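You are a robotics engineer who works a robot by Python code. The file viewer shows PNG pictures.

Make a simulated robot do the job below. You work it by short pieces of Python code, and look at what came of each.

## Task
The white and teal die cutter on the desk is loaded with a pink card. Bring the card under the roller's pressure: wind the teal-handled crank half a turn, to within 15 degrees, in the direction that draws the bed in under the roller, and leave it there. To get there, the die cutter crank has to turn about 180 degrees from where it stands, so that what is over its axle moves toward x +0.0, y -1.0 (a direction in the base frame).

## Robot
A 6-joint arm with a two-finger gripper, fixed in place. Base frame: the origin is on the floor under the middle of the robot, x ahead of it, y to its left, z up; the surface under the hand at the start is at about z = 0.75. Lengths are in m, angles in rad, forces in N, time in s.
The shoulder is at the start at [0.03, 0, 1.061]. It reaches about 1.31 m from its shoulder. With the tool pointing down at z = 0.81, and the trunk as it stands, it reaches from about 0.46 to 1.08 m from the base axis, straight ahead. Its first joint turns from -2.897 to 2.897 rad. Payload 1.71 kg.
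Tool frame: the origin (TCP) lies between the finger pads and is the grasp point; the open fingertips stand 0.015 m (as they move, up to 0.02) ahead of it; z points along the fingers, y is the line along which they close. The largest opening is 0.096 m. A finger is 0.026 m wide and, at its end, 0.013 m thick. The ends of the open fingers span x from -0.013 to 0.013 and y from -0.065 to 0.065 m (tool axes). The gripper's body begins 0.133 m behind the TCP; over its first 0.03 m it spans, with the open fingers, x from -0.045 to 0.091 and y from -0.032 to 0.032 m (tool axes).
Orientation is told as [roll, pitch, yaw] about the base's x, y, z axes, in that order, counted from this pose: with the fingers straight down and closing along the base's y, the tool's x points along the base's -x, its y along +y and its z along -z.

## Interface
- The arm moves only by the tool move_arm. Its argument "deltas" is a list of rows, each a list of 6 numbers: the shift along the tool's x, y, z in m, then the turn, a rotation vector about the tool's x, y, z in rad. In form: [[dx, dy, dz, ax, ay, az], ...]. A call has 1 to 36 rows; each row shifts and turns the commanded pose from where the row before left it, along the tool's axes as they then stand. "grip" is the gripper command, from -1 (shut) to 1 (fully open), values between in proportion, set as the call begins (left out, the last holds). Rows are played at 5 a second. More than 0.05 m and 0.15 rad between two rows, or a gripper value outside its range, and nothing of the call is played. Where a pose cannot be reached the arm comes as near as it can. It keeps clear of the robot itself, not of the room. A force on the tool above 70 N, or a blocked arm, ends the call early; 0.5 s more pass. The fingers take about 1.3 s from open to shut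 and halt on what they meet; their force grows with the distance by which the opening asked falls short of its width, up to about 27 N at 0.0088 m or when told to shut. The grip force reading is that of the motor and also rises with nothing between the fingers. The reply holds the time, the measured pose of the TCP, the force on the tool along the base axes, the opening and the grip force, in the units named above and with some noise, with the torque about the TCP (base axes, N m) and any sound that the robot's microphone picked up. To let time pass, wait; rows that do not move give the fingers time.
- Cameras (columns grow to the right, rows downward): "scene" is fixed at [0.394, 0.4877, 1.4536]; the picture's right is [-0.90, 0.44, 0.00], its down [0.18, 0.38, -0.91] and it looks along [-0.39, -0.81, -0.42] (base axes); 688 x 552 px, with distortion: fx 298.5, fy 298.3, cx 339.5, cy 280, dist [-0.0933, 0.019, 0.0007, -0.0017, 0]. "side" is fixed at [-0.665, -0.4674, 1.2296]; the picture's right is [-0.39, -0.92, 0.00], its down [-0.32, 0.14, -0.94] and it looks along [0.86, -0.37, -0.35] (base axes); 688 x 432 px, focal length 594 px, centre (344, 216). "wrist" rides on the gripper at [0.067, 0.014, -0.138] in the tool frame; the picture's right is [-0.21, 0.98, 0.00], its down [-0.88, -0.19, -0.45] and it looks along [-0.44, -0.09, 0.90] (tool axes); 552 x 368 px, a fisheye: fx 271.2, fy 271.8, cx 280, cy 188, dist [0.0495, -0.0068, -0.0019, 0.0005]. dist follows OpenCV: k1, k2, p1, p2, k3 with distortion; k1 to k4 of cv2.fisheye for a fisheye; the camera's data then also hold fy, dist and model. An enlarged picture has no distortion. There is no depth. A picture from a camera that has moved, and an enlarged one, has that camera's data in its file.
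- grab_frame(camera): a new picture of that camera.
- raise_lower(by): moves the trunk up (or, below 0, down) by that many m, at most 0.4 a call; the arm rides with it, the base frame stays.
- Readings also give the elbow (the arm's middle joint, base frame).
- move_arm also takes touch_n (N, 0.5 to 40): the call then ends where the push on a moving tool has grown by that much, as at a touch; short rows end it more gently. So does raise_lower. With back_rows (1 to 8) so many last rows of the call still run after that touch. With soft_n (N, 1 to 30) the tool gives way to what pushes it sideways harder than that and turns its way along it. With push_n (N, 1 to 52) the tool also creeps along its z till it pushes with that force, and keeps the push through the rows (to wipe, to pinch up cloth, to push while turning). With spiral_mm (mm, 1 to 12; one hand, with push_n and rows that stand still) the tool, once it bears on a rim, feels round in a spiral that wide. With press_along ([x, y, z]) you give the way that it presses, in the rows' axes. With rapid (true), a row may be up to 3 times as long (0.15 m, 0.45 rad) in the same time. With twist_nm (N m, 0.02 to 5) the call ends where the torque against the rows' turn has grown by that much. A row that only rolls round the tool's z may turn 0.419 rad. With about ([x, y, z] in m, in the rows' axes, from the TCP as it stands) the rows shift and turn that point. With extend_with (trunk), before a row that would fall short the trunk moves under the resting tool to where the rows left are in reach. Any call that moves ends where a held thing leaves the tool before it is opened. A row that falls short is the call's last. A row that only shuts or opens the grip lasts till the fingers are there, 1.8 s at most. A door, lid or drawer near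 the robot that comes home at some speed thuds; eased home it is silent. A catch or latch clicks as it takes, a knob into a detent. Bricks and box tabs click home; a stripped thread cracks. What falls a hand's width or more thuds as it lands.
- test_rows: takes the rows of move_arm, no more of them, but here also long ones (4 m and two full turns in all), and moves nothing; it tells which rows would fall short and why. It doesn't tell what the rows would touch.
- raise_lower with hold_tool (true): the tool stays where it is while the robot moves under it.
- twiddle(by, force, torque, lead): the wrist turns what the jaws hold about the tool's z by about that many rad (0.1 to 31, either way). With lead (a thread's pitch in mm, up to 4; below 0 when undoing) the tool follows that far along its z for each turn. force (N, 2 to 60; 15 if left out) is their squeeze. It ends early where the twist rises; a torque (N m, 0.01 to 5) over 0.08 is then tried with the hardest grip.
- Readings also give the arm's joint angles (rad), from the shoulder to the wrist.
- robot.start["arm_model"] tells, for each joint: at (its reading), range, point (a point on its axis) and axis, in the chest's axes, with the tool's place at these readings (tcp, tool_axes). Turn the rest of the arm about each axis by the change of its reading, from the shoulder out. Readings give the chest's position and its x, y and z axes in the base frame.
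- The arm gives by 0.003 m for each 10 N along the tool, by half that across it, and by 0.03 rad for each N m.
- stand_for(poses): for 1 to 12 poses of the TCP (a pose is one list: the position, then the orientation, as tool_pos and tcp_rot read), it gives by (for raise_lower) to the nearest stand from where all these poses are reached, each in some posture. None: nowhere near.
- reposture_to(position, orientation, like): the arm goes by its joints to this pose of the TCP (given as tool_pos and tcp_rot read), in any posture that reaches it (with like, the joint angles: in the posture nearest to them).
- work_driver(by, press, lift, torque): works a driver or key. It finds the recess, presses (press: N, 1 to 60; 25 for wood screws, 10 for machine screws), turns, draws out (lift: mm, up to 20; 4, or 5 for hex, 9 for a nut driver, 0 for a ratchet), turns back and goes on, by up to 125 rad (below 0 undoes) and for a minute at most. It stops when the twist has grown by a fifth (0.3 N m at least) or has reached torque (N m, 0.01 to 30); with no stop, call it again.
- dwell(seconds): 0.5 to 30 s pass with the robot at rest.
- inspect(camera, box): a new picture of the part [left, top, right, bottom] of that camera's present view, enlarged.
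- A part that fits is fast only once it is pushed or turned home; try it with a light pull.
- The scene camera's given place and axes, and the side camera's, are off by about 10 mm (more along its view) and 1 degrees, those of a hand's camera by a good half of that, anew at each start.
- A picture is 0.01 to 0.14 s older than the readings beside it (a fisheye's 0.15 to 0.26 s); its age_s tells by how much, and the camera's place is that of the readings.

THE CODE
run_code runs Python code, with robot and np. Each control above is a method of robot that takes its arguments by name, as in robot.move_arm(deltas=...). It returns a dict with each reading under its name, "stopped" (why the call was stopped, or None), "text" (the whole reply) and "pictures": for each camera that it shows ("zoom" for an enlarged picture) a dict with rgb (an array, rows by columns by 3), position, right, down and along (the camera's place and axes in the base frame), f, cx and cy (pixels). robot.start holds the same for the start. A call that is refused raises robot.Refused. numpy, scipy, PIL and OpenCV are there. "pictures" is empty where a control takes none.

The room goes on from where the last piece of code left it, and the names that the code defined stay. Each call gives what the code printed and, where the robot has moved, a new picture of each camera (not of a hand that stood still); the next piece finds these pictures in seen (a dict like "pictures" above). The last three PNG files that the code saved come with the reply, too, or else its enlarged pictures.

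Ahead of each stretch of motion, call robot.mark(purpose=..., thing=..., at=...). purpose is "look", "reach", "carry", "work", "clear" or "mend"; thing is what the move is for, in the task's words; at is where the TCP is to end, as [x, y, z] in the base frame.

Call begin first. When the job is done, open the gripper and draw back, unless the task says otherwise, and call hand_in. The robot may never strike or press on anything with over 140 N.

Request:
begin()

```text
The code runs in /workdir/runs/start0.
t: 0.0
tool_pos: [-0.0661, -0.4771, 1.0323]
tcp_rot: [-0.002, 0.001, -0.001]
force: [0.6, 0.4, -0.8]
moment: [-0.05, -0.02, 0.01]
finger_gap: 0.096
grip_force: 0.0
joint angles: [1.808, 0.044, 0.0, 2.213, 0.014, 1.573, -1.806]
elbow: [0.0241, -0.0198, 1.5585]
trunk travel left (down, up): [-0.228, 0.162]
chest position: [0.0167, -0.0003, 1.0592]
chest axes: [[0.9999, -0.0004, -0.0154], [0.0004, 1.0, 0.0], [0.0154, 0.0, 0.9999]]
at 0 s; pictures: scene, wrist, side
```

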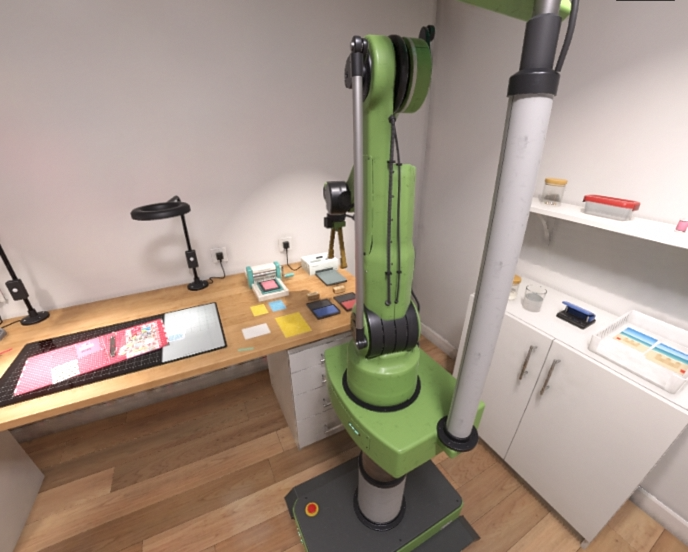

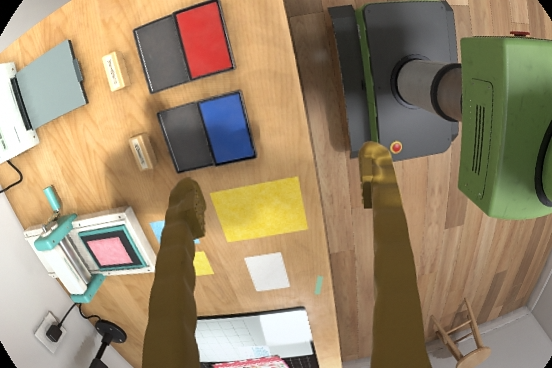

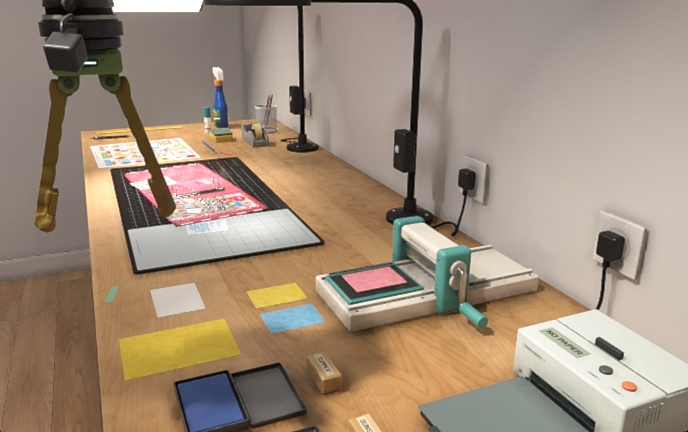

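```python
from PIL import Image
import cv2
S=robot.start
for k,v in S.items():
    if k not in('pictures',): print(k,v)
for k,p in S['pictures'].items():
    print(k,{a:b for a,b in p.items() if a!='rgb'})
z1=robot.inspect(camera='side',box=[410,240,525,345])['pictures']['zoom']
z2=robot.inspect(camera='scene',box=[235,240,320,310])['pictures']['zoom']
z3=robot.inspect(camera='wrist',box=[15,170,125,280])['pictures']['zoom']
for z in (z1,z2,z3): print(z['rgb'].shape,{a:b for a,b in z.items() if a!='rgb'})
```

```text
stopped None
text t: 0.0
tool_pos: [-0.0661, -0.4771, 1.0323]
tcp_rot: [-0.002, 0.001, -0.001]
force: [0.6, 0.4, -0.8]
moment: [-0.05, -0.02, 0.01]
finger_gap: 0.096
grip_force: 0.0
joint angles: [1.808, 0.044, 0.0, 2.213, 0.014, 1.573, -1.806]
elbow: [0.0241, -0.0198, 1.5585]
trunk travel left (down, up): [-0.228, 0.162]
chest position: [0.0167, -0.0003, 1.0592]
chest axes: [[0.9999, -0.0004, -0.0154], [0.0004, 1.0, 0.0], [0.0154, 0.0, 0.9999]]
t 0.0
tool_pos [-0.0661, -0.4771, 1.0323]
tcp_rot [-0.002, 0.001, -0.001]
force [0.6, 0.4, -0.8]
moment [-0.05, -0.02, 0.01]
finger_gap 0.096
grip_force 0.0
joint angles [1.808, 0.044, 0.0, 2.213, 0.014, 1.573, -1.806]
elbow [0.0241, -0.0198, 1.5585]
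trunk travel left (down, up) [-0.228, 0.162]
chest position [0.0167, -0.0003, 1.0592]
chest axes [[0.9999, -0.0004, -0.0154], [0.0004, 1.0, 0.0], [0.0154, 0.0, 0.9999]]
arm_model {'at': [1.80729, 0.04363, 0.0, 2.21343, 0.01431, 1.57254, -1.80694], 'range': [[-2.86234, 2.86234], [-0.90757, 1.46608], [0.0, 0.0], [0.48869, 2.9147], [-2.86234, 2.86234], [-2.00713, 2.00713], [-3.00197, 3.00197]], 'point': [[0.0164, 0.0, -0.1773], [0.0136, 0.0, 0.0006], [0.0098, -0.0063, 0.1502], [0.0008, -0.0211, 0.4992], [-0.0813, -0.3797, 0.2218], [-0.1048, -0.4769, 0.2214], [-0.1028, -0.4771, 0.1565]], 'axis': [[0.0154, 0.0, -0.9999], [0.0, 0.0, 0.0], [0.0, 0.0, 0.0], [0.0, 0.0, 0.0], [-0.2343, -0.9722, -0.0036], [0.9717, -0.2343, 0.0294], [0.0298, -0.0017, -0.9996]], 'slides': [False, False, False, False, False, False, False], 'tcp': [-0.0973, -0.4774, -0.0305], 'tool_axes': [[-0.9996, 0.0004, -0.0298], [0.0004, 1.0, -0.0017], [0.0298, -0.0017, -0.9996]]}
scene {'position': array([0.394 , 0.4877, 1.4536]), 'right': array([-0.9   ,  0.4358,  0.    ]), 'down': array([ 0.185 ,  0.3821, -0.9054]), 'along': array([-0.3946, -0.8149, -0.4245]), 'f': 298.5, 'cx': 339.5, 'cy': 280.0, 'fy': 298.3, 'dist': array([-0.0933,  0.019 ,  0.0007, -0.0017,  0.    ]), 'model': 'radial', 'age_s': 0.086}
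wrist {'position': array([-0.1329, -0.4619,  1.17  ]), 'right': array([ 0.2068,  0.9784, -0.002 ]), 'down': array([ 0.8775, -0.1846,  0.4427]), 'along': array([ 0.4327, -0.0932, -0.8967]), 'f': 271.2, 'cx': 280.0, 'cy': 188.0, 'fy': 271.8, 'dist': array([ 0.0495, -0.0068, -0.0019,  0.0005]), 'model': 'fisheye', 'age_s': 0.211}
side {'position': array([-0.665 , -0.4674,  1.2296]), 'right': array([-0.3923, -0.9199,  0.    ]), 'down': array([-0.3225,  0.1375, -0.9365]), 'along': array([ 0.8615, -0.3674, -0.3506]), 'f': 593.5, 'cx': 344.0, 'cy': 216.0, 'age_s': 0.053}
(432, 688, 3) {'position': array([-0.665 , -0.4674,  1.2296]), 'right': array([-0.3923, -0.9199,  0.    ]), 'down': array([-0.3225,  0.1375, -0.9365]), 'along': array([ 0.8615, -0.3674, -0.3506]), 'f': 2441.6, 'cx': -164.1, 'cy': -98.7, 'age_s': 0.053}
(548, 688, 3) {'position': array([0.394 , 0.4877, 1.4536]), 'right': array([-0.9   ,  0.4358,  0.    ]), 'down': array([ 0.185 ,  0.3821, -0.9054]), 'along': array([-0.3946, -0.8149, -0.4245]), 'f': 2306.0, 'cx': 827.7, 'cy': 313.2, 'age_s': 0.086}
(552, 552, 3) {'position': array([-0.1329, -0.4619,  1.17  ]), 'right': array([ 0.2068,  0.9784, -0.002 ]), 'down': array([ 0.8775, -0.1846,  0.4427]), 'along': array([ 0.4327, -0.0932, -0.8967]), 'f': 674.4, 'cx': 978.2, 'cy': 137.7, 'age_s': 0.211}
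at 0 s; pictures: 002_zoom.png, 003_zoom.png, 004_zoom.png
```

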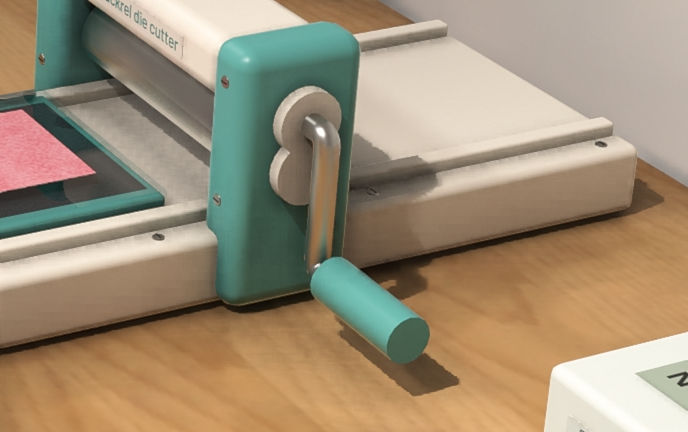

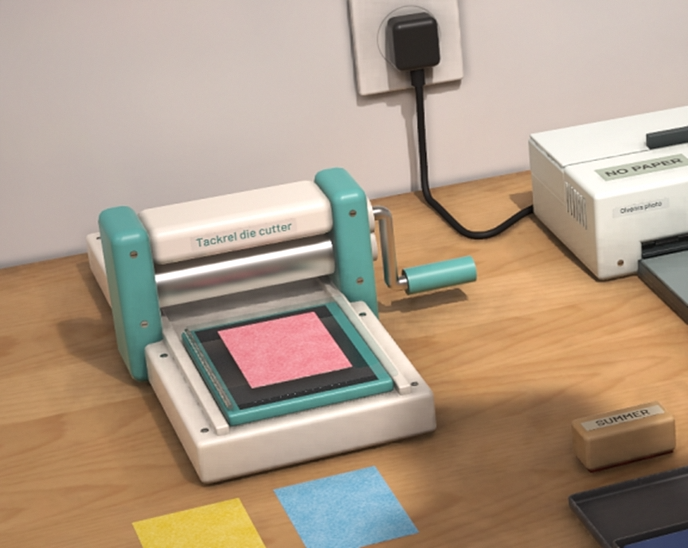

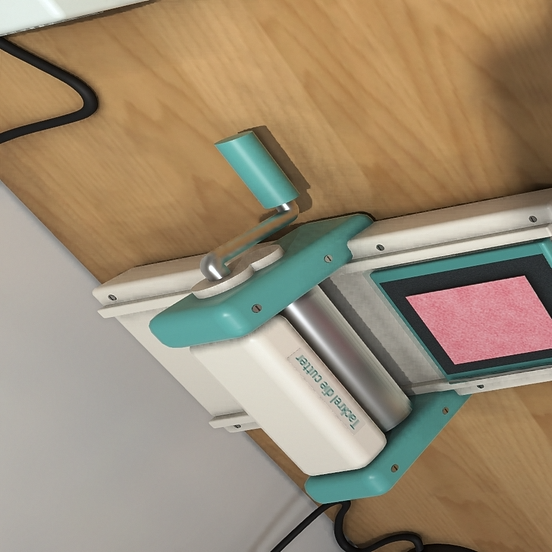

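```python
def ray(c,u,v):
    if c.get('model')=='fisheye':
        K=np.array([[c['f'],0,c['cx']],[0,c['fy'],c['cy']],[0,0,1]])
        x,y=cv2.fisheye.undistortPoints(np.array([[[u,v]]],float),K,np.array(c['dist']))[0,0]
    elif c.get('model')=='radial':
        K=np.array([[c['f'],0,c['cx']],[0,c['fy'],c['cy']],[0,0,1]])
        x,y=cv2.undistortPoints(np.array([[[u,v]]],float),K,np.array(c['dist']))[0,0]
    else:
        x,y=(u-c['cx'])/c['f'],(v-c['cy'])/c['f']
    d=c['right']*x+c['down']*y+c['along']
    return np.array(c['position']),d/np.linalg.norm(d)
def tri(rs):
    A=np.zeros((3,3));b=np.zeros(3)
    for o,d in rs:
        M=np.eye(3)-np.outer(d,d);A+=M;b+=M@o
    p=np.linalg.solve(A,b)
    return p,[round(float(np.linalg.norm(np.cross(p-o,d)))*1000,1) for o,d in rs]
obs={
'scr_top_near':((225,82),(353,213),(257,308)),
'scr_low_near':((217,200),(360,281),(329,258.5)),
'scr_low_far':((42,60),(144,324),(445,410.5)),
'scr_top_far':(None,(134,254),(395,468)),
'base_scr1':((159,237),(363,314),(380,247)),
'base_scr0':(None,(414,384),(533,219)),
'base_scr_back':((601,144),None,(113,297)),
'base_scr_far1':(None,(164,356),(481,386)),
'handle_end':((409,340),(473,269),(233,137)),
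'card_nr':((96,173),(314,311),(405,296)),
'card_fr':((22,110),(217,331),(453,364)),
'card_n0':(None,(353,367),(551,275)),
}
for k,o in obs.items():
    rs=[ray(c,*uv) for c,uv in zip((z1,z2,z3),o) if uv]
    p,e=tri(rs);print(k,p.round(4),e)
z4=robot.inspect(camera='side',box=[425,250,505,340])['pictures']['zoom']
z5=robot.inspect(camera='scene',box=[270,258,300,284])['pictures']['zoom']
z6=robot.inspect(camera='wrist',box=[30,180,80,240])['pictures']['zoom']
for z in (z4,z5,z6): print(z['rgb'].shape,{a:b for a,b in z.items() if a in('f','cx','cy')})
```

```text
scr_top_near [ 0.0501 -0.9404  0.8494] [10.9, 9.0, 8.2]
scr_low_near [ 0.05   -0.94    0.7996] [10.8, 8.7, 8.0]
scr_low_far [ 0.1959 -0.9421  0.7974] [11.5, 7.3, 9.3]
scr_top_far [ 0.1985 -0.961   0.8434] [1.9, 1.9]
base_scr1 [ 0.0553 -0.9182  0.7852] [10.7, 8.5, 7.9]
base_scr0 [ 0.0553 -0.8169  0.7812] [3.1, 3.1]
base_scr_back [ 0.0422 -1.1125  0.7926] [7.4, 7.4]
base_scr_far1 [ 0.1916 -0.9365  0.7783] [1.8, 1.8]
handle_end [-0.0385 -0.9667  0.7804] [10.7, 9.4, 7.6]
card_nr [ 0.0899 -0.9096  0.7982] [10.9, 8.4, 8.3]
card_fr [ 0.1545 -0.911   0.797 ] [11.4, 7.6, 9.2]
card_n0 [ 0.0928 -0.8129  0.8008] [5.9, 5.9]
(432, 688, 3) {'f': 2848.6, 'cx': -236.8, 'cy': -163.2}
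(548, 688, 3) {'f': 4107.9, 'cx': 1096.2, 'cy': 398.7}
(552, 552, 3) {'f': 1454.8, 'cx': 1829.2, 'cy': 114.8}
at 0 s; pictures: 005_zoom.png, 006_zoom.png, 007_zoom.png
```

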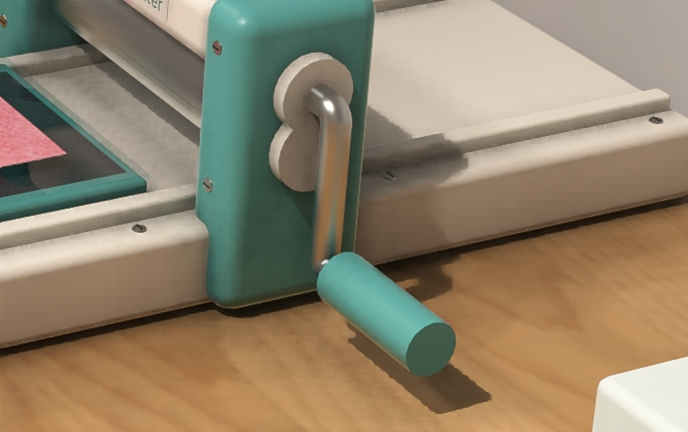

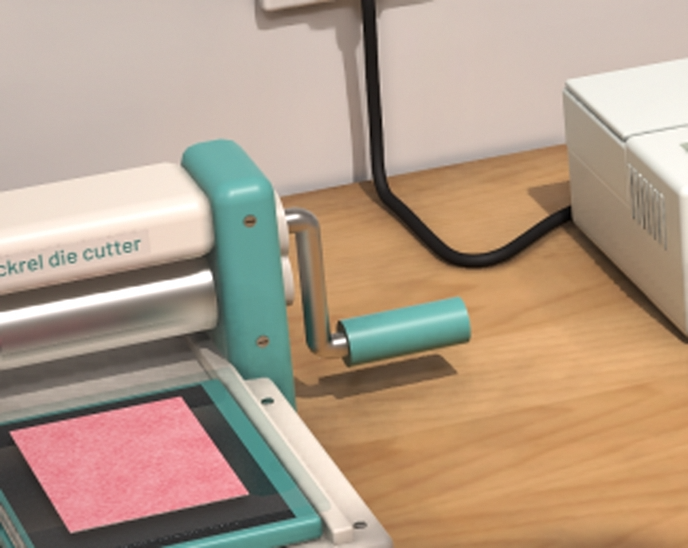

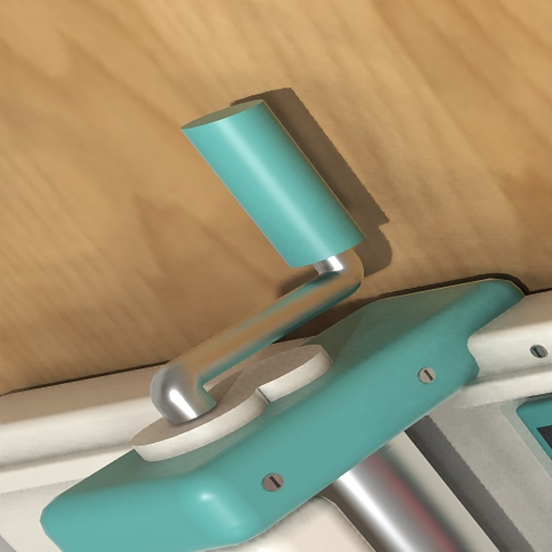

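```python
from scipy.spatial.transform import Rotation as Rot
R0=np.diag([-1.,1,-1])
def Rof(rpy): return Rot.from_euler('xyz',rpy).as_matrix()@R0
def rows_for(p0,R,pts):
    out=[];p=np.array(p0,float)
    for q in pts:
        out.append(list(R.T@(np.array(q)-p))+[0,0,0]);p=np.array(q,float)
    return [[float(a) for a in r] for r in out]
for k,o in {'axle':((316,97),(285,219),(192,412)),'hend':((431,348),(463,319),(223,113)),'hroot':((341,277),(346,343),(325,254))}.items():
    print(k,*tri([ray(c,*uv) for c,uv in zip((z4,z5,z6),o)]))
P=S['pictures']
print('lampbase',*tri([ray(P['scene'],197,285),ray(P['side'],409,215),ray(P['wrist'],110,331)]))
print('printer corner',*tri([ray(z1,552,368),ray(z2,597,200)]))
pts=[[-0.015,-0.962,0.88],[-0.015,-0.962,0.78]]+[[-0.015,-0.962+0.057*np.sin(a),0.837-0.057*np.cos(a)] for a in np.linspace(0,np.pi,9)[1:]]+[[-0.015,-0.962,1.0]]
print(robot.test_rows(deltas=rows_for(S['tool_pos'],Rof(S['tcp_rot']),pts))['text'])
g1=robot.inspect(camera='side',box=[0,40,220,250])['pictures']['zoom']
g2=robot.inspect(camera='scene',box=[300,200,370,285])['pictures']['zoom']
g3=robot.inspect(camera='side',box=[300,200,560,350])['pictures']['zoom']
```

```text
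axle [ 0.0303509  -0.96613695  0.8362399 ] [11.2, 9.5, 8.1]
hend [-0.0382064  -0.96661917  0.78056626] [10.8, 9.8, 7.6]
hroot [ 0.01069378 -0.96710876  0.78029934] [11.2, 8.6, 8.0]
lampbase [ 0.46062538 -1.12537766  0.75335177] [8.0, 13.6, 15.1]
printer corner [-0.12432178 -0.95182464  0.82067867] [8.8, 8.8]
every row is in reach
at 0 s; pictures: scene, wrist, side, 009_zoom.png, 010_zoom.png, 011_zoom.png
```

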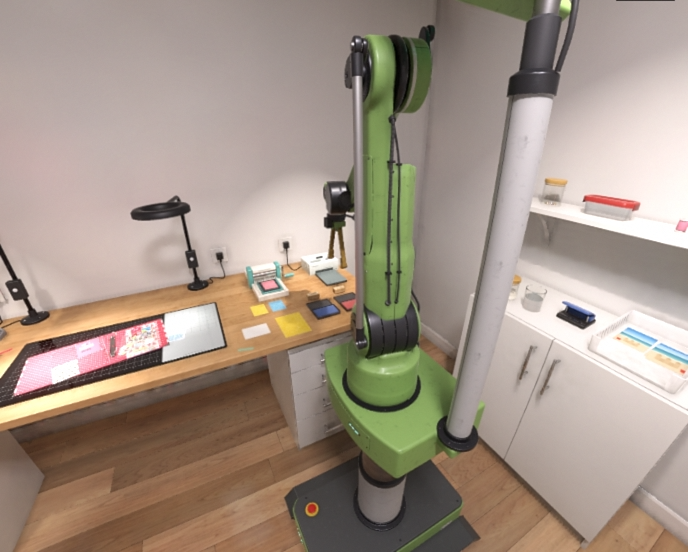

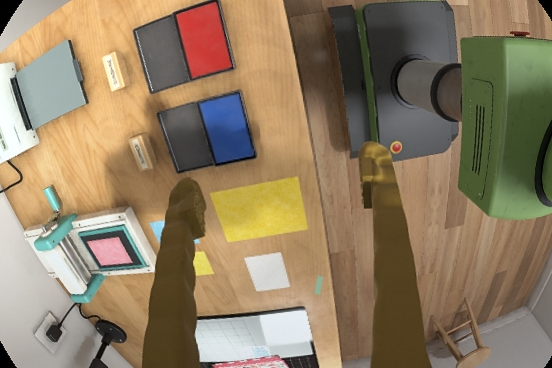

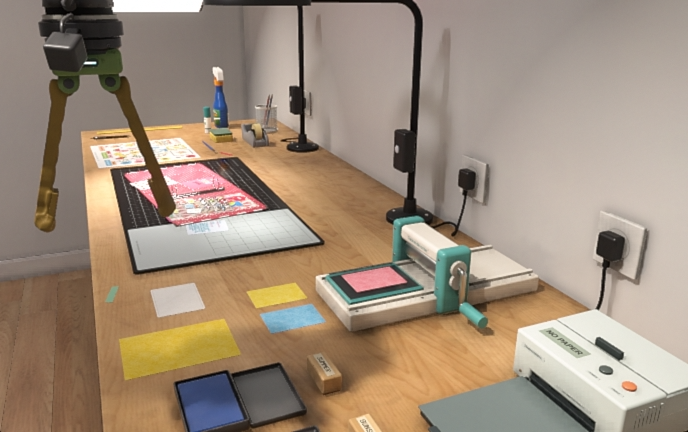

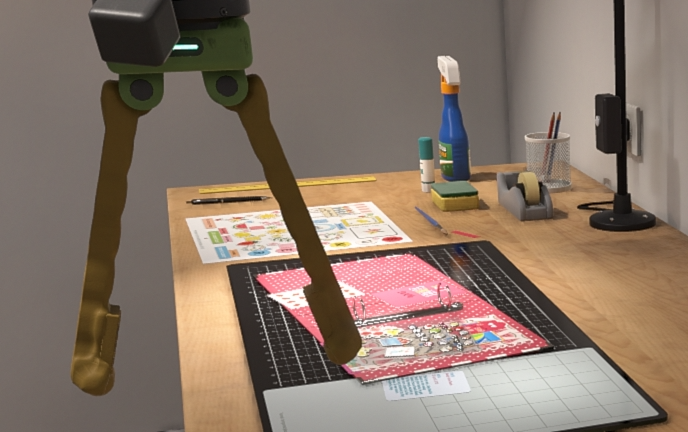

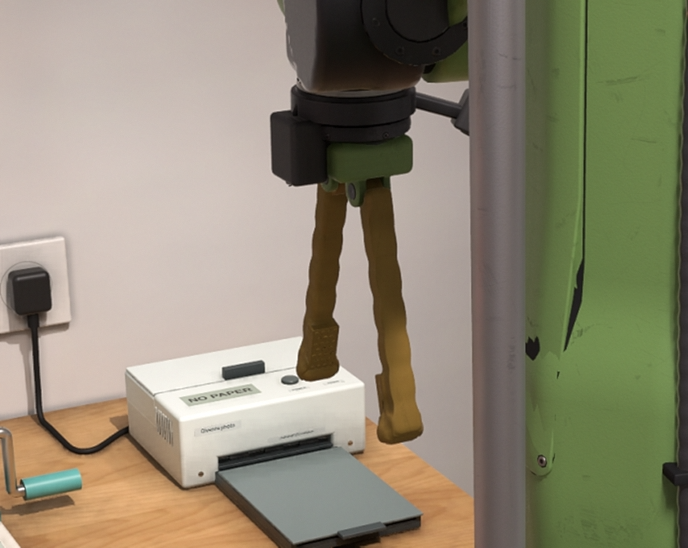

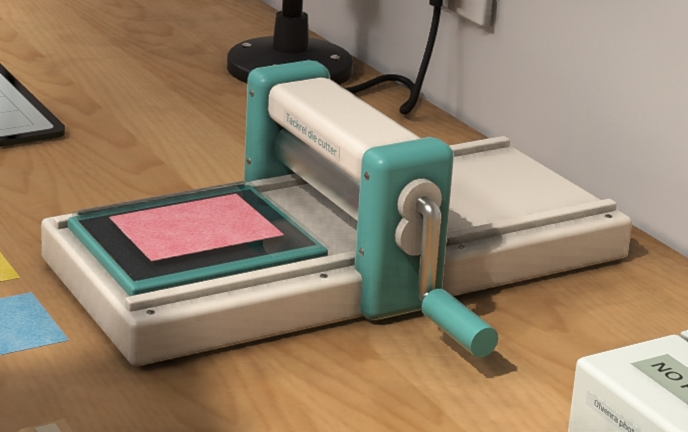

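```python
def ease(n):
    t=np.linspace(0,1,n+1)[1:]
    return 0.5-0.5*np.cos(np.pi*t)
p0=np.array(S['tool_pos']);p1=np.array([-0.016,-0.962,0.86])
c=np.array([-0.018,-0.95,1.0])
tt=np.linspace(0,1,400)[:,None]
B=(1-tt)**2*p0+2*tt*(1-tt)*c+tt**2*p1
s=np.r_[0,np.cumsum(np.linalg.norm(np.diff(B,axis=0),axis=1))]
pts=np.stack([np.interp(ease(19)*s[-1],s,B[:,i]) for i in range(3)],1)
rows=rows_for(p0,R0,pts)
print(max(np.linalg.norm(r[:3]) for r in rows))
robot.mark(purpose='reach',thing='teal-handled crank',at=p1.tolist())
r1=robot.move_arm(deltas=rows,grip=0.25)
print(r1['text'])
w1=robot.grab_frame(camera='wrist')['pictures']['wrist']
print({a:b for a,b in w1.items() if a!='rgb'})
```

```text
0.04505143322078362
t: 4.9
tool_pos: [-0.0161, -0.9637, 0.8615]
tcp_rot: [-0.002, 0.001, -0.001]
force: [0.1, 0.1, 0.1]
moment: [0.01, -0.02, -0.01]
finger_gap: 0.0601
grip_force: 0.1
joint angles: [1.637, 1.082, 0.0, 1.974, 0.014, 1.569, -1.635]
elbow: [0.0028, -0.4396, 1.294]
joints allow a turn about the tool's z of: [4.538, -1.396]
trunk travel left (down, up): [-0.228, 0.162]
chest position: [0.0166, -0.0005, 1.0592]
chest axes: [[0.9999, 0.0001, -0.0153], [-0.0001, 1.0, 0.0002], [0.0153, -0.0002, 0.9999]]
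{'position': array([-0.0842, -0.9468,  0.9988]), 'right': array([ 0.2067,  0.9784, -0.0031]), 'down': array([ 0.8776, -0.184 ,  0.4425]), 'along': array([ 0.4323, -0.0942, -0.8967]), 'f': 271.2, 'cx': 280.0, 'cy': 188.0, 'fy': 271.8, 'dist': array([ 0.0495, -0.0068, -0.0019,  0.0005]), 'model': 'fisheye', 'age_s': 0.196}
at 5 s; pictures: scene, wrist, side
```

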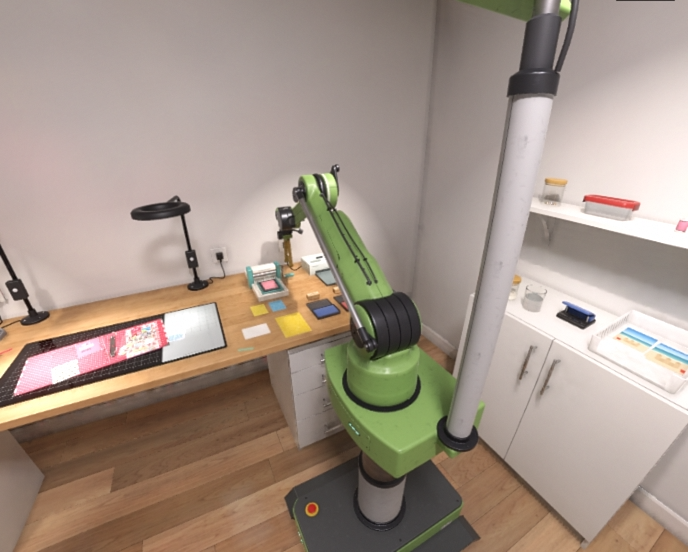

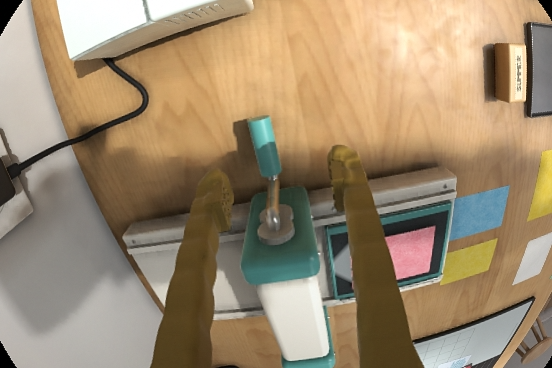

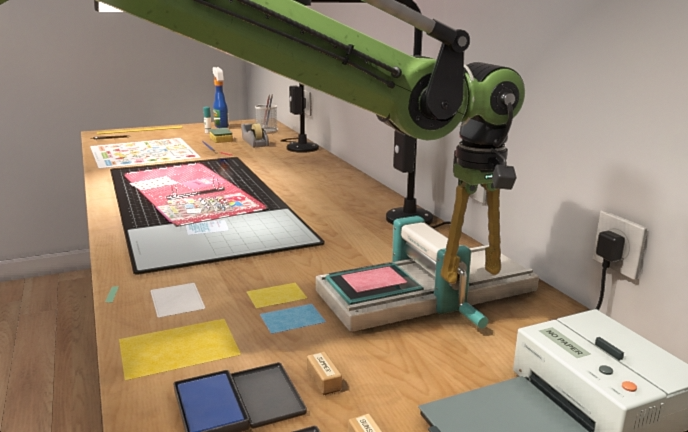

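```python
a1=robot.inspect(camera='wrist',box=[185,100,375,270])['pictures']['zoom']
a2=robot.inspect(camera='side',box=[420,235,520,335])['pictures']['zoom']
a3=robot.inspect(camera='scene',box=[260,225,315,285])['pictures']['zoom']
for z in (a1,a2,a3): print(z['rgb'].shape,{a:b for a,b in z.items() if a in('f','cx','cy','position')})
```

```text
(552, 552, 3) {'position': array([-0.0842, -0.9468,  0.9988]), 'f': 736.3, 'cx': 275.8, 'cy': 285.0}
(432, 688, 3) {'position': array([-0.665 , -0.4674,  1.2296]), 'f': 2563.7, 'cx': -200.3, 'cy': -82.1}
(548, 688, 3) {'position': array([0.394 , 0.4877, 1.4536]), 'f': 2701.0, 'cx': 817.6, 'cy': 502.5}
at 5 s; pictures: 016_zoom.png, 017_zoom.png, 018_zoom.png
```

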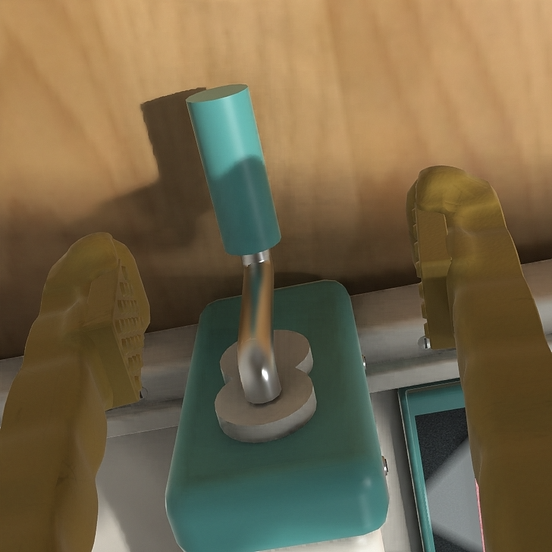

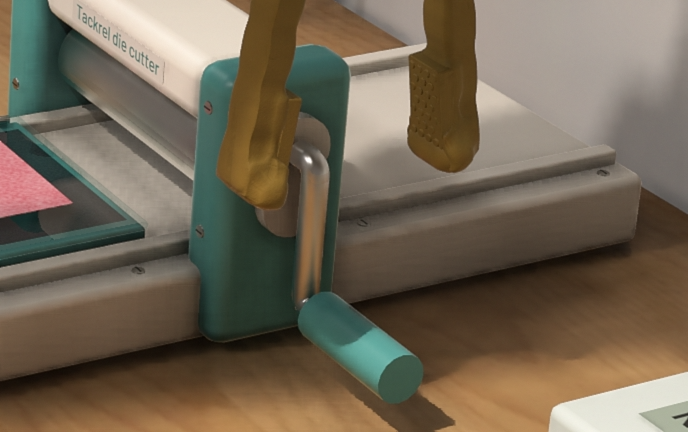

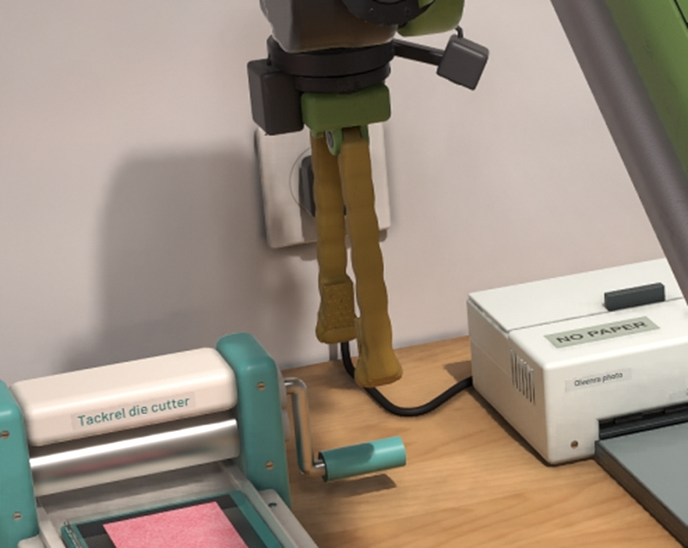

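```python
b1=robot.inspect(camera='wrist',box=[370,150,510,300])['pictures']['zoom']
b2=robot.inspect(camera='wrist',box=[105,190,205,290])['pictures']['zoom']
b3=robot.inspect(camera='wrist',box=[225,165,345,285])['pictures']['zoom']
for z in (b1,b2,b3): print(z['rgb'].shape,{a:b for a,b in z.items() if a in('f','cx','cy','position')})
```

```text
(552, 552, 3) {'position': array([-0.0842, -0.9468,  0.9988]), 'f': 678.2, 'cx': -234.0, 'cy': 145.7}
(552, 552, 3) {'position': array([-0.0842, -0.9468,  0.9988]), 'f': 1128.9, 'cx': 871.1, 'cy': 18.3}
(552, 552, 3) {'position': array([-0.0842, -0.9468,  0.9988]), 'f': 1183.7, 'cx': 252.0, 'cy': 103.7}
at 5 s; pictures: 019_zoom.png, 020_zoom.png, 021_zoom.png
```

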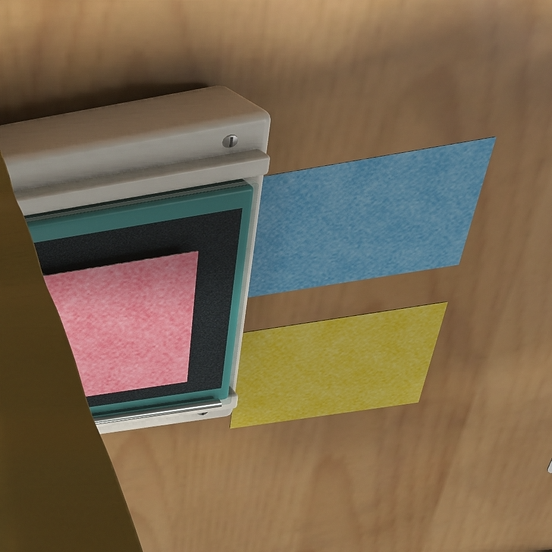

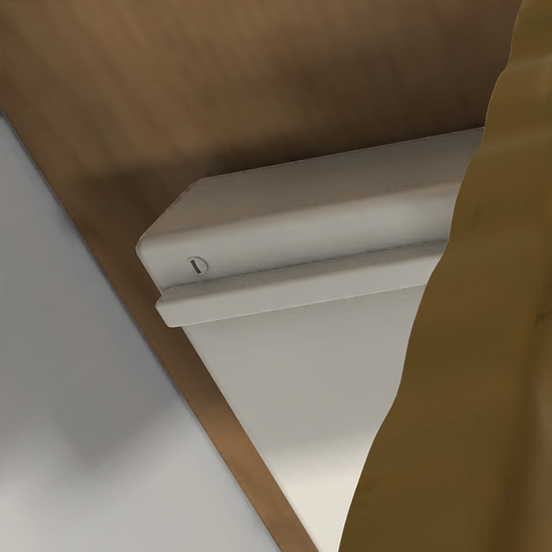

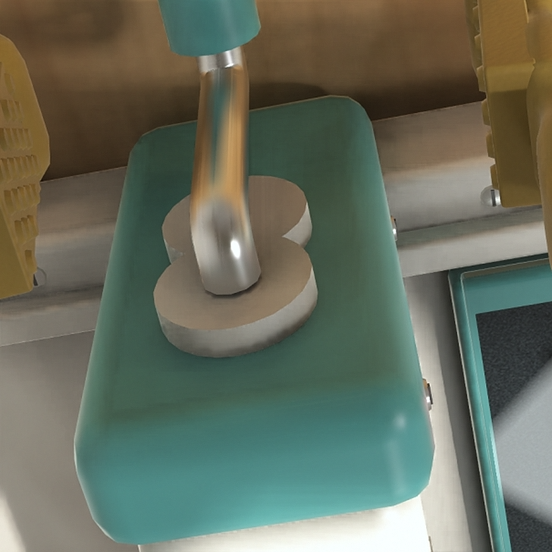

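```python
from scipy.optimize import least_squares
grp={}
for z in (z1,z4,g1,g3,a2,P['side']): grp[id(z)]=0
for z in (z2,z5,g2,a3,P['scene']): grp[id(z)]=1
for z in (z3,z6,a1,b1,b2,b3,w1,P['wrist']): grp[id(z)]=2
O={
'scr_top_near':[(z1,225,82),(z4,217,48),(z2,353,213),(z5,250,220),(z3,257,308),(z6,273,482),(b3,429,394)],
'scr_low_near':[(z1,217,200),(z4,207,185),(z2,360,281),(z5,263,341.5),(z3,329,258.5),(z6,427,375),(b3,394,230)],
'scr_low_far':[(z1,42,60),(z2,144,324),(z3,445,410.5)],
'scr_top_far':[(g3,251,94),(z2,134,254),(z3,395,468)],
'base_scr1':[(z1,159,237),(z4,139,228.5),(z2,363,314),(z5,267,401),(z3,380,247),(z6,538,351),(b3,492,197)],
'base_scr0':[(g3,151,311.5),(z2,414,384),(z5,361,525),(z3,533,219),(b1,230,141)],
'base_scr_back':[(z1,601,144),(z4,656,120),(z3,113,297),(b2,198,266)],
'base_scr_far1':[(z2,164,356),(z3,481,386)],
'base_scr_far0':[(z2,205,430),(b1,204,412.5)],
'card_nr':[(z1,96,173),(z2,314,311),(z3,405,296)],
'card_fr':[(z1,22,110),(z2,217,331),(z3,453,364)],
'card_n0':[(g3,146,260),(z2,353,367),(b1,198,251)],
'card_f0':[(g3,109,214),(z2,250,388),(b1,187,382)],
'blue_n0':[(z2,417,532),(b1,496,137),(P['side'],271,334)],
'blue_n1':[(z2,374,465),(g3,68,344)],
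'yel_n0':[(b1,448,302),(P['side'],254,309),(P['wrist'],204,250)],
'yel_f0':[(b1,419,402),(P['side'],247,291),(P['wrist'],214,274)],
'axle':[(z4,316,97),(z5,285,219),(z6,192,412),(b3,231,279)],
'hend':[(z4,431,348),(z5,463,319),(z6,223,113),(a1,217,94)],
'hroot':[(z4,341,277),(z5,346,343),(z6,325,254),(a1,252,243)],
}
names=list(O)
X0=np.array([tri([ray(*o) for o in O[n]])[0] for n in names])
T0=np.array(S['tool_pos']);T1=np.array(r1['tool_pos'])
RT0=Rof(S['tcp_rot']);RT1=Rof(r1['tcp_rot'])
def res_obs(cam,c,u,v,X,sig):
    o,d=ray(c,u,v);g=cam[grp[id(c)]]
    o=o+g[:3];d=Rot.from_rotvec(g[3:]).apply(d)
    return np.cross(X-o,d)/sig
def fun(x):
    cam=x[:18].reshape(3,6);X=x[18:18+3*len(names)].reshape(-1,3);e=x[18+3*len(names):]
    r=[(cam[:2,:3]/0.01).ravel(),(cam[:2,3:]/0.0175).ravel(),cam[2,:3]/0.005,cam[2,3:]/0.01]
    for n,Xi in zip(names,X):
        for c,u,v in O[n]:
            sg=0.0006 if c['f']>650 else 0.002
            if n in('axle','hroot','hend'): sg=0.001
            r.append(res_obs(cam,c,u,v,Xi,sg))
    # finger tips
    for sgn,oa,ob in((1,[(a2,260,200),(a3,380,381)],[(g1,94,386),(g2,400,436)]),(-1,[(a2,449,161),(a3,336,338)],[(g1,344,355),(g2,319,374)])):
        for o in oa: r.append(res_obs(cam,*o,T1+RT1@np.array([0,sgn*e[0],e[1]]),0.002))
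        for o in ob: r.append(res_obs(cam,*o,T0+RT0@np.array([0,sgn*e[2],e[1]-0.003]),0.002))
    r.append([(e[1]-0.015)/0.002])
    for sgn,o in((1,(a1,431,349)),(-1,(a1,141,400))):
        r.append(res_obs(cam,*o,T1+RT1@np.array([e[3],sgn*e[4],e[5]]),0.0006))
    r.append([(e[3]+0.01)/0.003,(e[4]-0.028)/0.003,(e[5]+0.018)/0.006])
    return np.concatenate(r)
sol=least_squares(fun,np.r_[np.zeros(18),X0.ravel(),0.038,0.015,0.058,-0.01,0.028,-0.018],loss='soft_l1',x_scale=0.01)
cam=sol.x[:18].reshape(3,6);print(cam.round(4),sol.cost,sol.x[-6:].round(4))
Xs=dict(zip(names,sol.x[18:18+3*len(names)].reshape(-1,3)))
cov=np.linalg.inv(sol.jac.T@sol.jac);sd=np.sqrt(np.diag(cov))[18:18+3*len(names)].reshape(-1,3)
for n,s_ in zip(names,sd): print(n,Xs[n].round(4),(s_*1000).round(1),[round(float(np.linalg.norm(res_obs(cam,*o,Xs[n],0.001))),1) for o in O[n]])
```

```text
[[-0.0029 -0.0014  0.0004 -0.0128 -0.0029 -0.0087]
 [ 0.0012 -0.0113 -0.0024  0.0004 -0.0132 -0.0128]
 [ 0.0035 -0.002   0.0002  0.0023  0.0025  0.0025]] 22.432098350988763 [ 0.0388  0.0149  0.0564 -0.012   0.0285 -0.0176]
scr_top_near [ 0.0478 -0.947   0.8489] [1.4 0.8 2.2] [0.2, 0.3, 0.1, 0.3, 0.1, 0.1, 0.2]
scr_low_near [ 0.048  -0.9472  0.7987] [1.4 0.8 2.2] [0.2, 0.1, 0.0, 0.1, 0.2, 0.3, 0.2]
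scr_low_far [ 0.1932 -0.9485  0.7983] [1.6 1.2 2.8] [0.1, 0.1, 0.1]
scr_top_far [ 0.1928 -0.9475  0.8487] [1.6 1.2 2.7] [0.5, 0.4, 0.3]
base_scr1 [ 0.0538 -0.9257  0.784 ] [1.5 0.8 2.2] [0.2, 0.2, 0.2, 0.4, 0.2, 0.1, 0.1]
base_scr0 [ 0.0539 -0.8105  0.7838] [1.5 0.8 2.2] [0.7, 0.3, 0.7, 0.4, 0.2]
base_scr_back [ 0.0537 -1.1405  0.7843] [1.7 1.6 2.7] [0.3, 0.3, 0.6, 0.1]
base_scr_far1 [ 0.1871 -0.925   0.7841] [1.7 1.5 2.8] [0.2, 0.2]
base_scr_far0 [ 0.187  -0.81    0.7843] [1.7 1.2 2.7] [0.5, 0.5]
card_nr [ 0.0881 -0.9166  0.7976] [1.5 1.  2.3] [0.1, 0.3, 0.2]
card_fr [ 0.1523 -0.9176  0.7973] [1.6 1.2 2.6] [0.4, 0.2, 0.5]
card_n0 [ 0.0888 -0.8249  0.7972] [1.6 1.2 2.3] [1.4, 0.6, 1.2]
card_f0 [ 0.153  -0.8268  0.7977] [1.6 1.  2.5] [1.4, 0.6, 0.6]
blue_n0 [ 0.094  -0.6853  0.7517] [1.9 1.3 2.4] [0.3, 0.3, 0.9]
blue_n1 [ 0.0932 -0.7756  0.7507] [1.8 1.1 2.5] [1.3, 0.9]
yel_n0 [ 0.1793 -0.6845  0.7511] [2.3 1.5 2.9] [0.2, 1.3, 2.5]
yel_f0 [ 0.2408 -0.6866  0.7533] [2.4 1.6 3.1] [0.1, 1.4, 1.3]
axle [ 0.0284 -0.9744  0.835 ] [1.5 1.2 2.3] [0.9, 0.7, 0.3, 1.1]
hend [-0.0401 -0.9753  0.7781] [1.5 1.1 2.3] [0.3, 0.2, 0.4, 0.1]
hroot [ 0.0088 -0.9754  0.7784] [1.6 1.1 2.3] [0.3, 0.6, 0.8, 0.3]
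at 5 s; pictures: none, as the robot has not moved
```

```python
def proj(c,X,g=None):
    g=cam[grp[id(c)] if g is None else g]
    d=Rot.from_rotvec(g[3:]).inv().apply(np.atleast_2d(X)-np.array(c['position'])-g[:3])
    z=d@c['along']
    return np.stack([c['cx']+c['f']*(d@c['right'])/z,c['cy']+c['f']*(d@c['down'])/z],1)
def circ(C,r,n=48):
    a=np.linspace(0,2*np.pi,n,endpoint=False)
    return np.array(C)+r*np.stack([0*a,np.cos(a),np.sin(a)],1)
def overlay(c,sets,name,g=None,k=2):
    im=cv2.resize(np.ascontiguousarray(c['rgb']),None,fx=k,fy=k,interpolation=cv2.INTER_CUBIC)
    for X in sets:
        for u,v in proj(c,X,g): cv2.circle(im,(int(round(u*k)),int(round(v*k))),1,(255,0,0),-1)
    Image.fromarray(im).save(name)
sets=[circ(Xs['axle'],0.0145),circ(Xs['axle'],0.005,16),circ(Xs['hend'],0.0093),circ(Xs['hroot'],0.0093)]
overlay(z4,sets,'o1.png');overlay(z6,sets,'o2.png');overlay(a1,sets,'o3.png')
```

```text
at 5 s; pictures: o1.png, o2.png, o3.png
```

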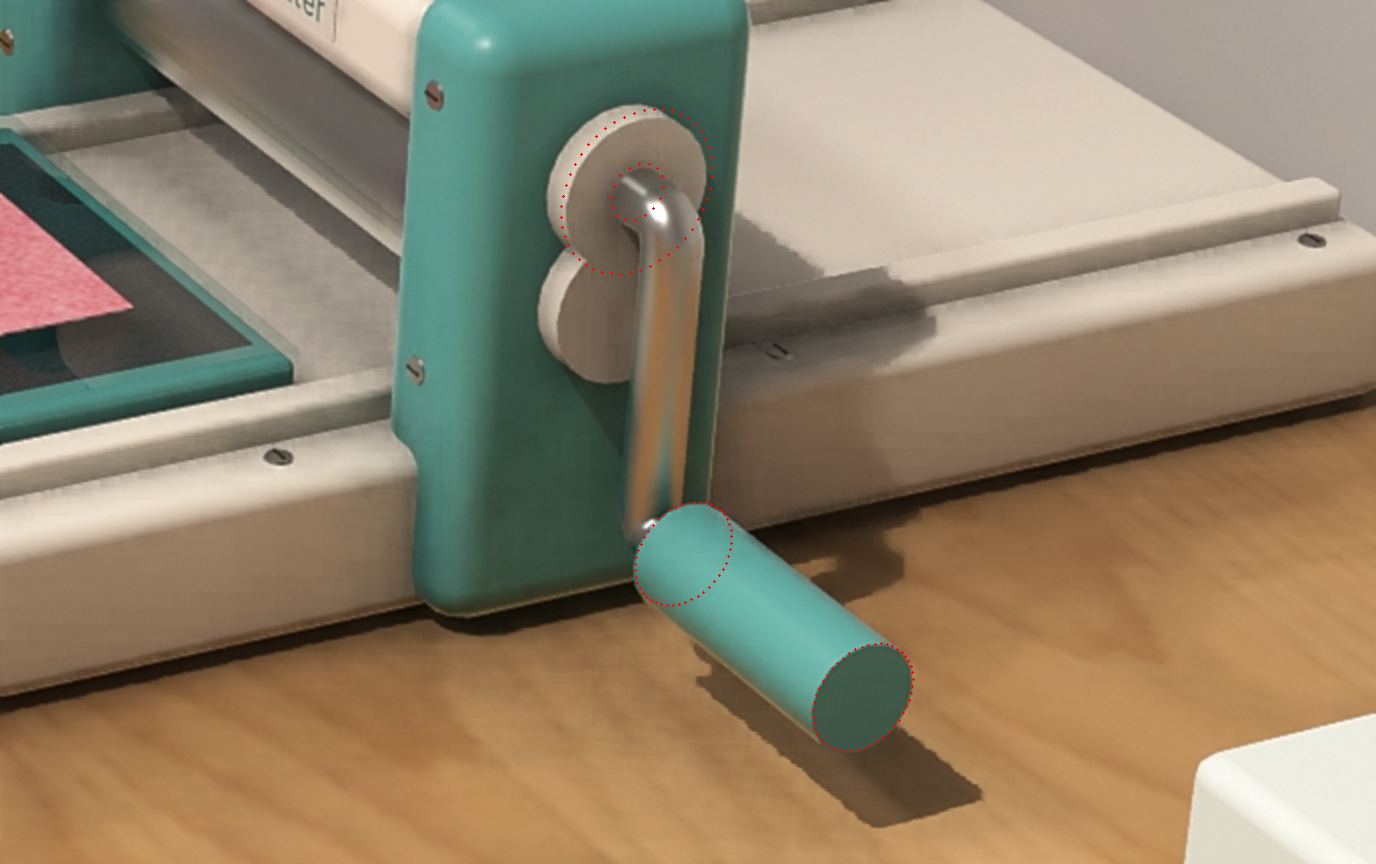

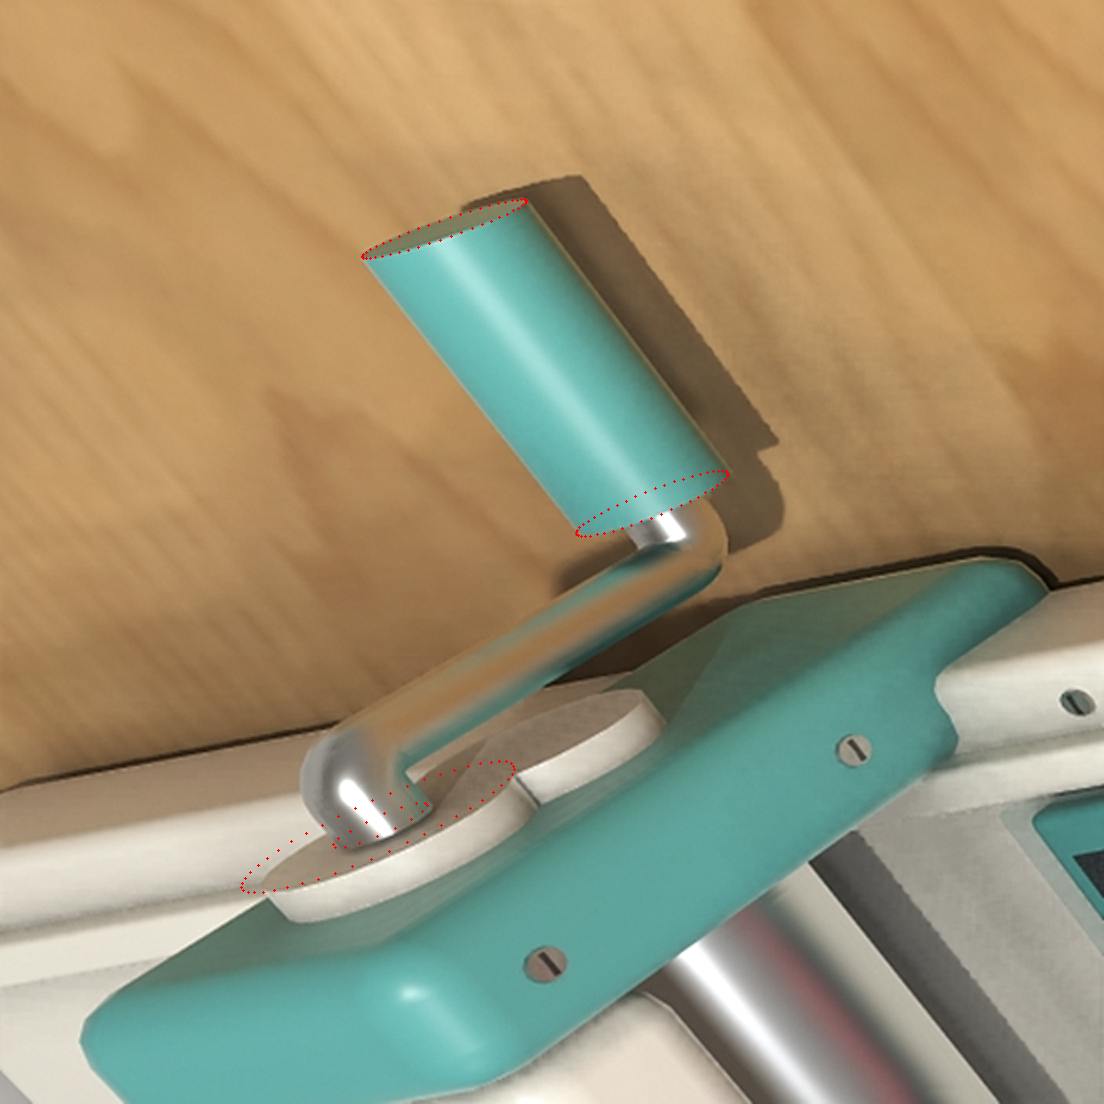

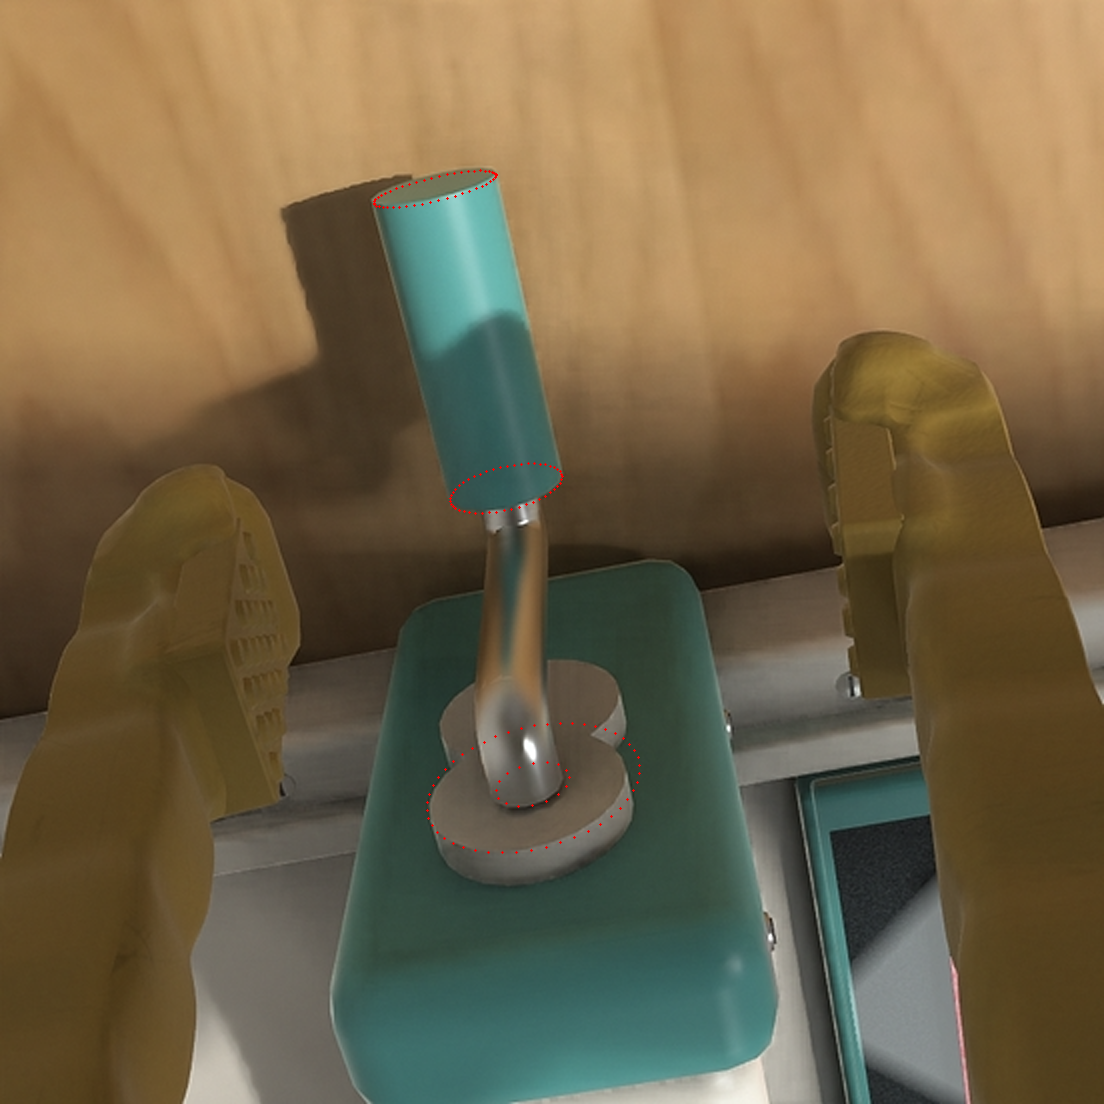

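```python
G=np.array([-0.014,-0.9752,0.778])
p0=np.array(r1['tool_pos'])
e=ease(7)
exy=np.clip(e*1.5,0,1)
pts=np.c_[p0[0]+(G[0]-p0[0])*exy,p0[1]+(G[1]-p0[1])*exy,p0[2]+(G[2]-p0[2])*e]
robot.mark(purpose='reach',thing='teal-handled crank',at=G.tolist())
r2=robot.move_arm(deltas=rows_for(p0,Rof(r1['tcp_rot']),pts),grip=-0.15)
print(r2['text'])
c1=robot.inspect(camera='wrist',box=[205,110,355,260])['pictures']['zoom']
c2=robot.inspect(camera='side',box=[425,250,505,340])['pictures']['zoom']
```

```text
t: 6.7
tool_pos: [-0.0136, -0.9743, 0.7777]
tcp_rot: [-0.002, 0.003, -0.001]
force: [-0.3, 0.5, 0.5]
moment: [0.05, 0.01, -0.02]
finger_gap: 0.041
grip_force: 0.0
joint angles: [1.632, 1.201, 0.0, 2.047, 0.012, 1.569, -1.63]
elbow: [0.0014, -0.4627, 1.2429]
joints allow a turn about the tool's z of: [4.538, -1.396]
trunk travel left (down, up): [-0.228, 0.162]
chest position: [0.0166, -0.0005, 1.0592]
chest axes: [[0.9999, 0.0001, -0.0153], [0.0, 1.0, 0.0003], [0.0153, -0.0003, 0.9999]]
at 7 s; pictures: scene, wrist, side, 023_zoom.png, 024_zoom.png
```

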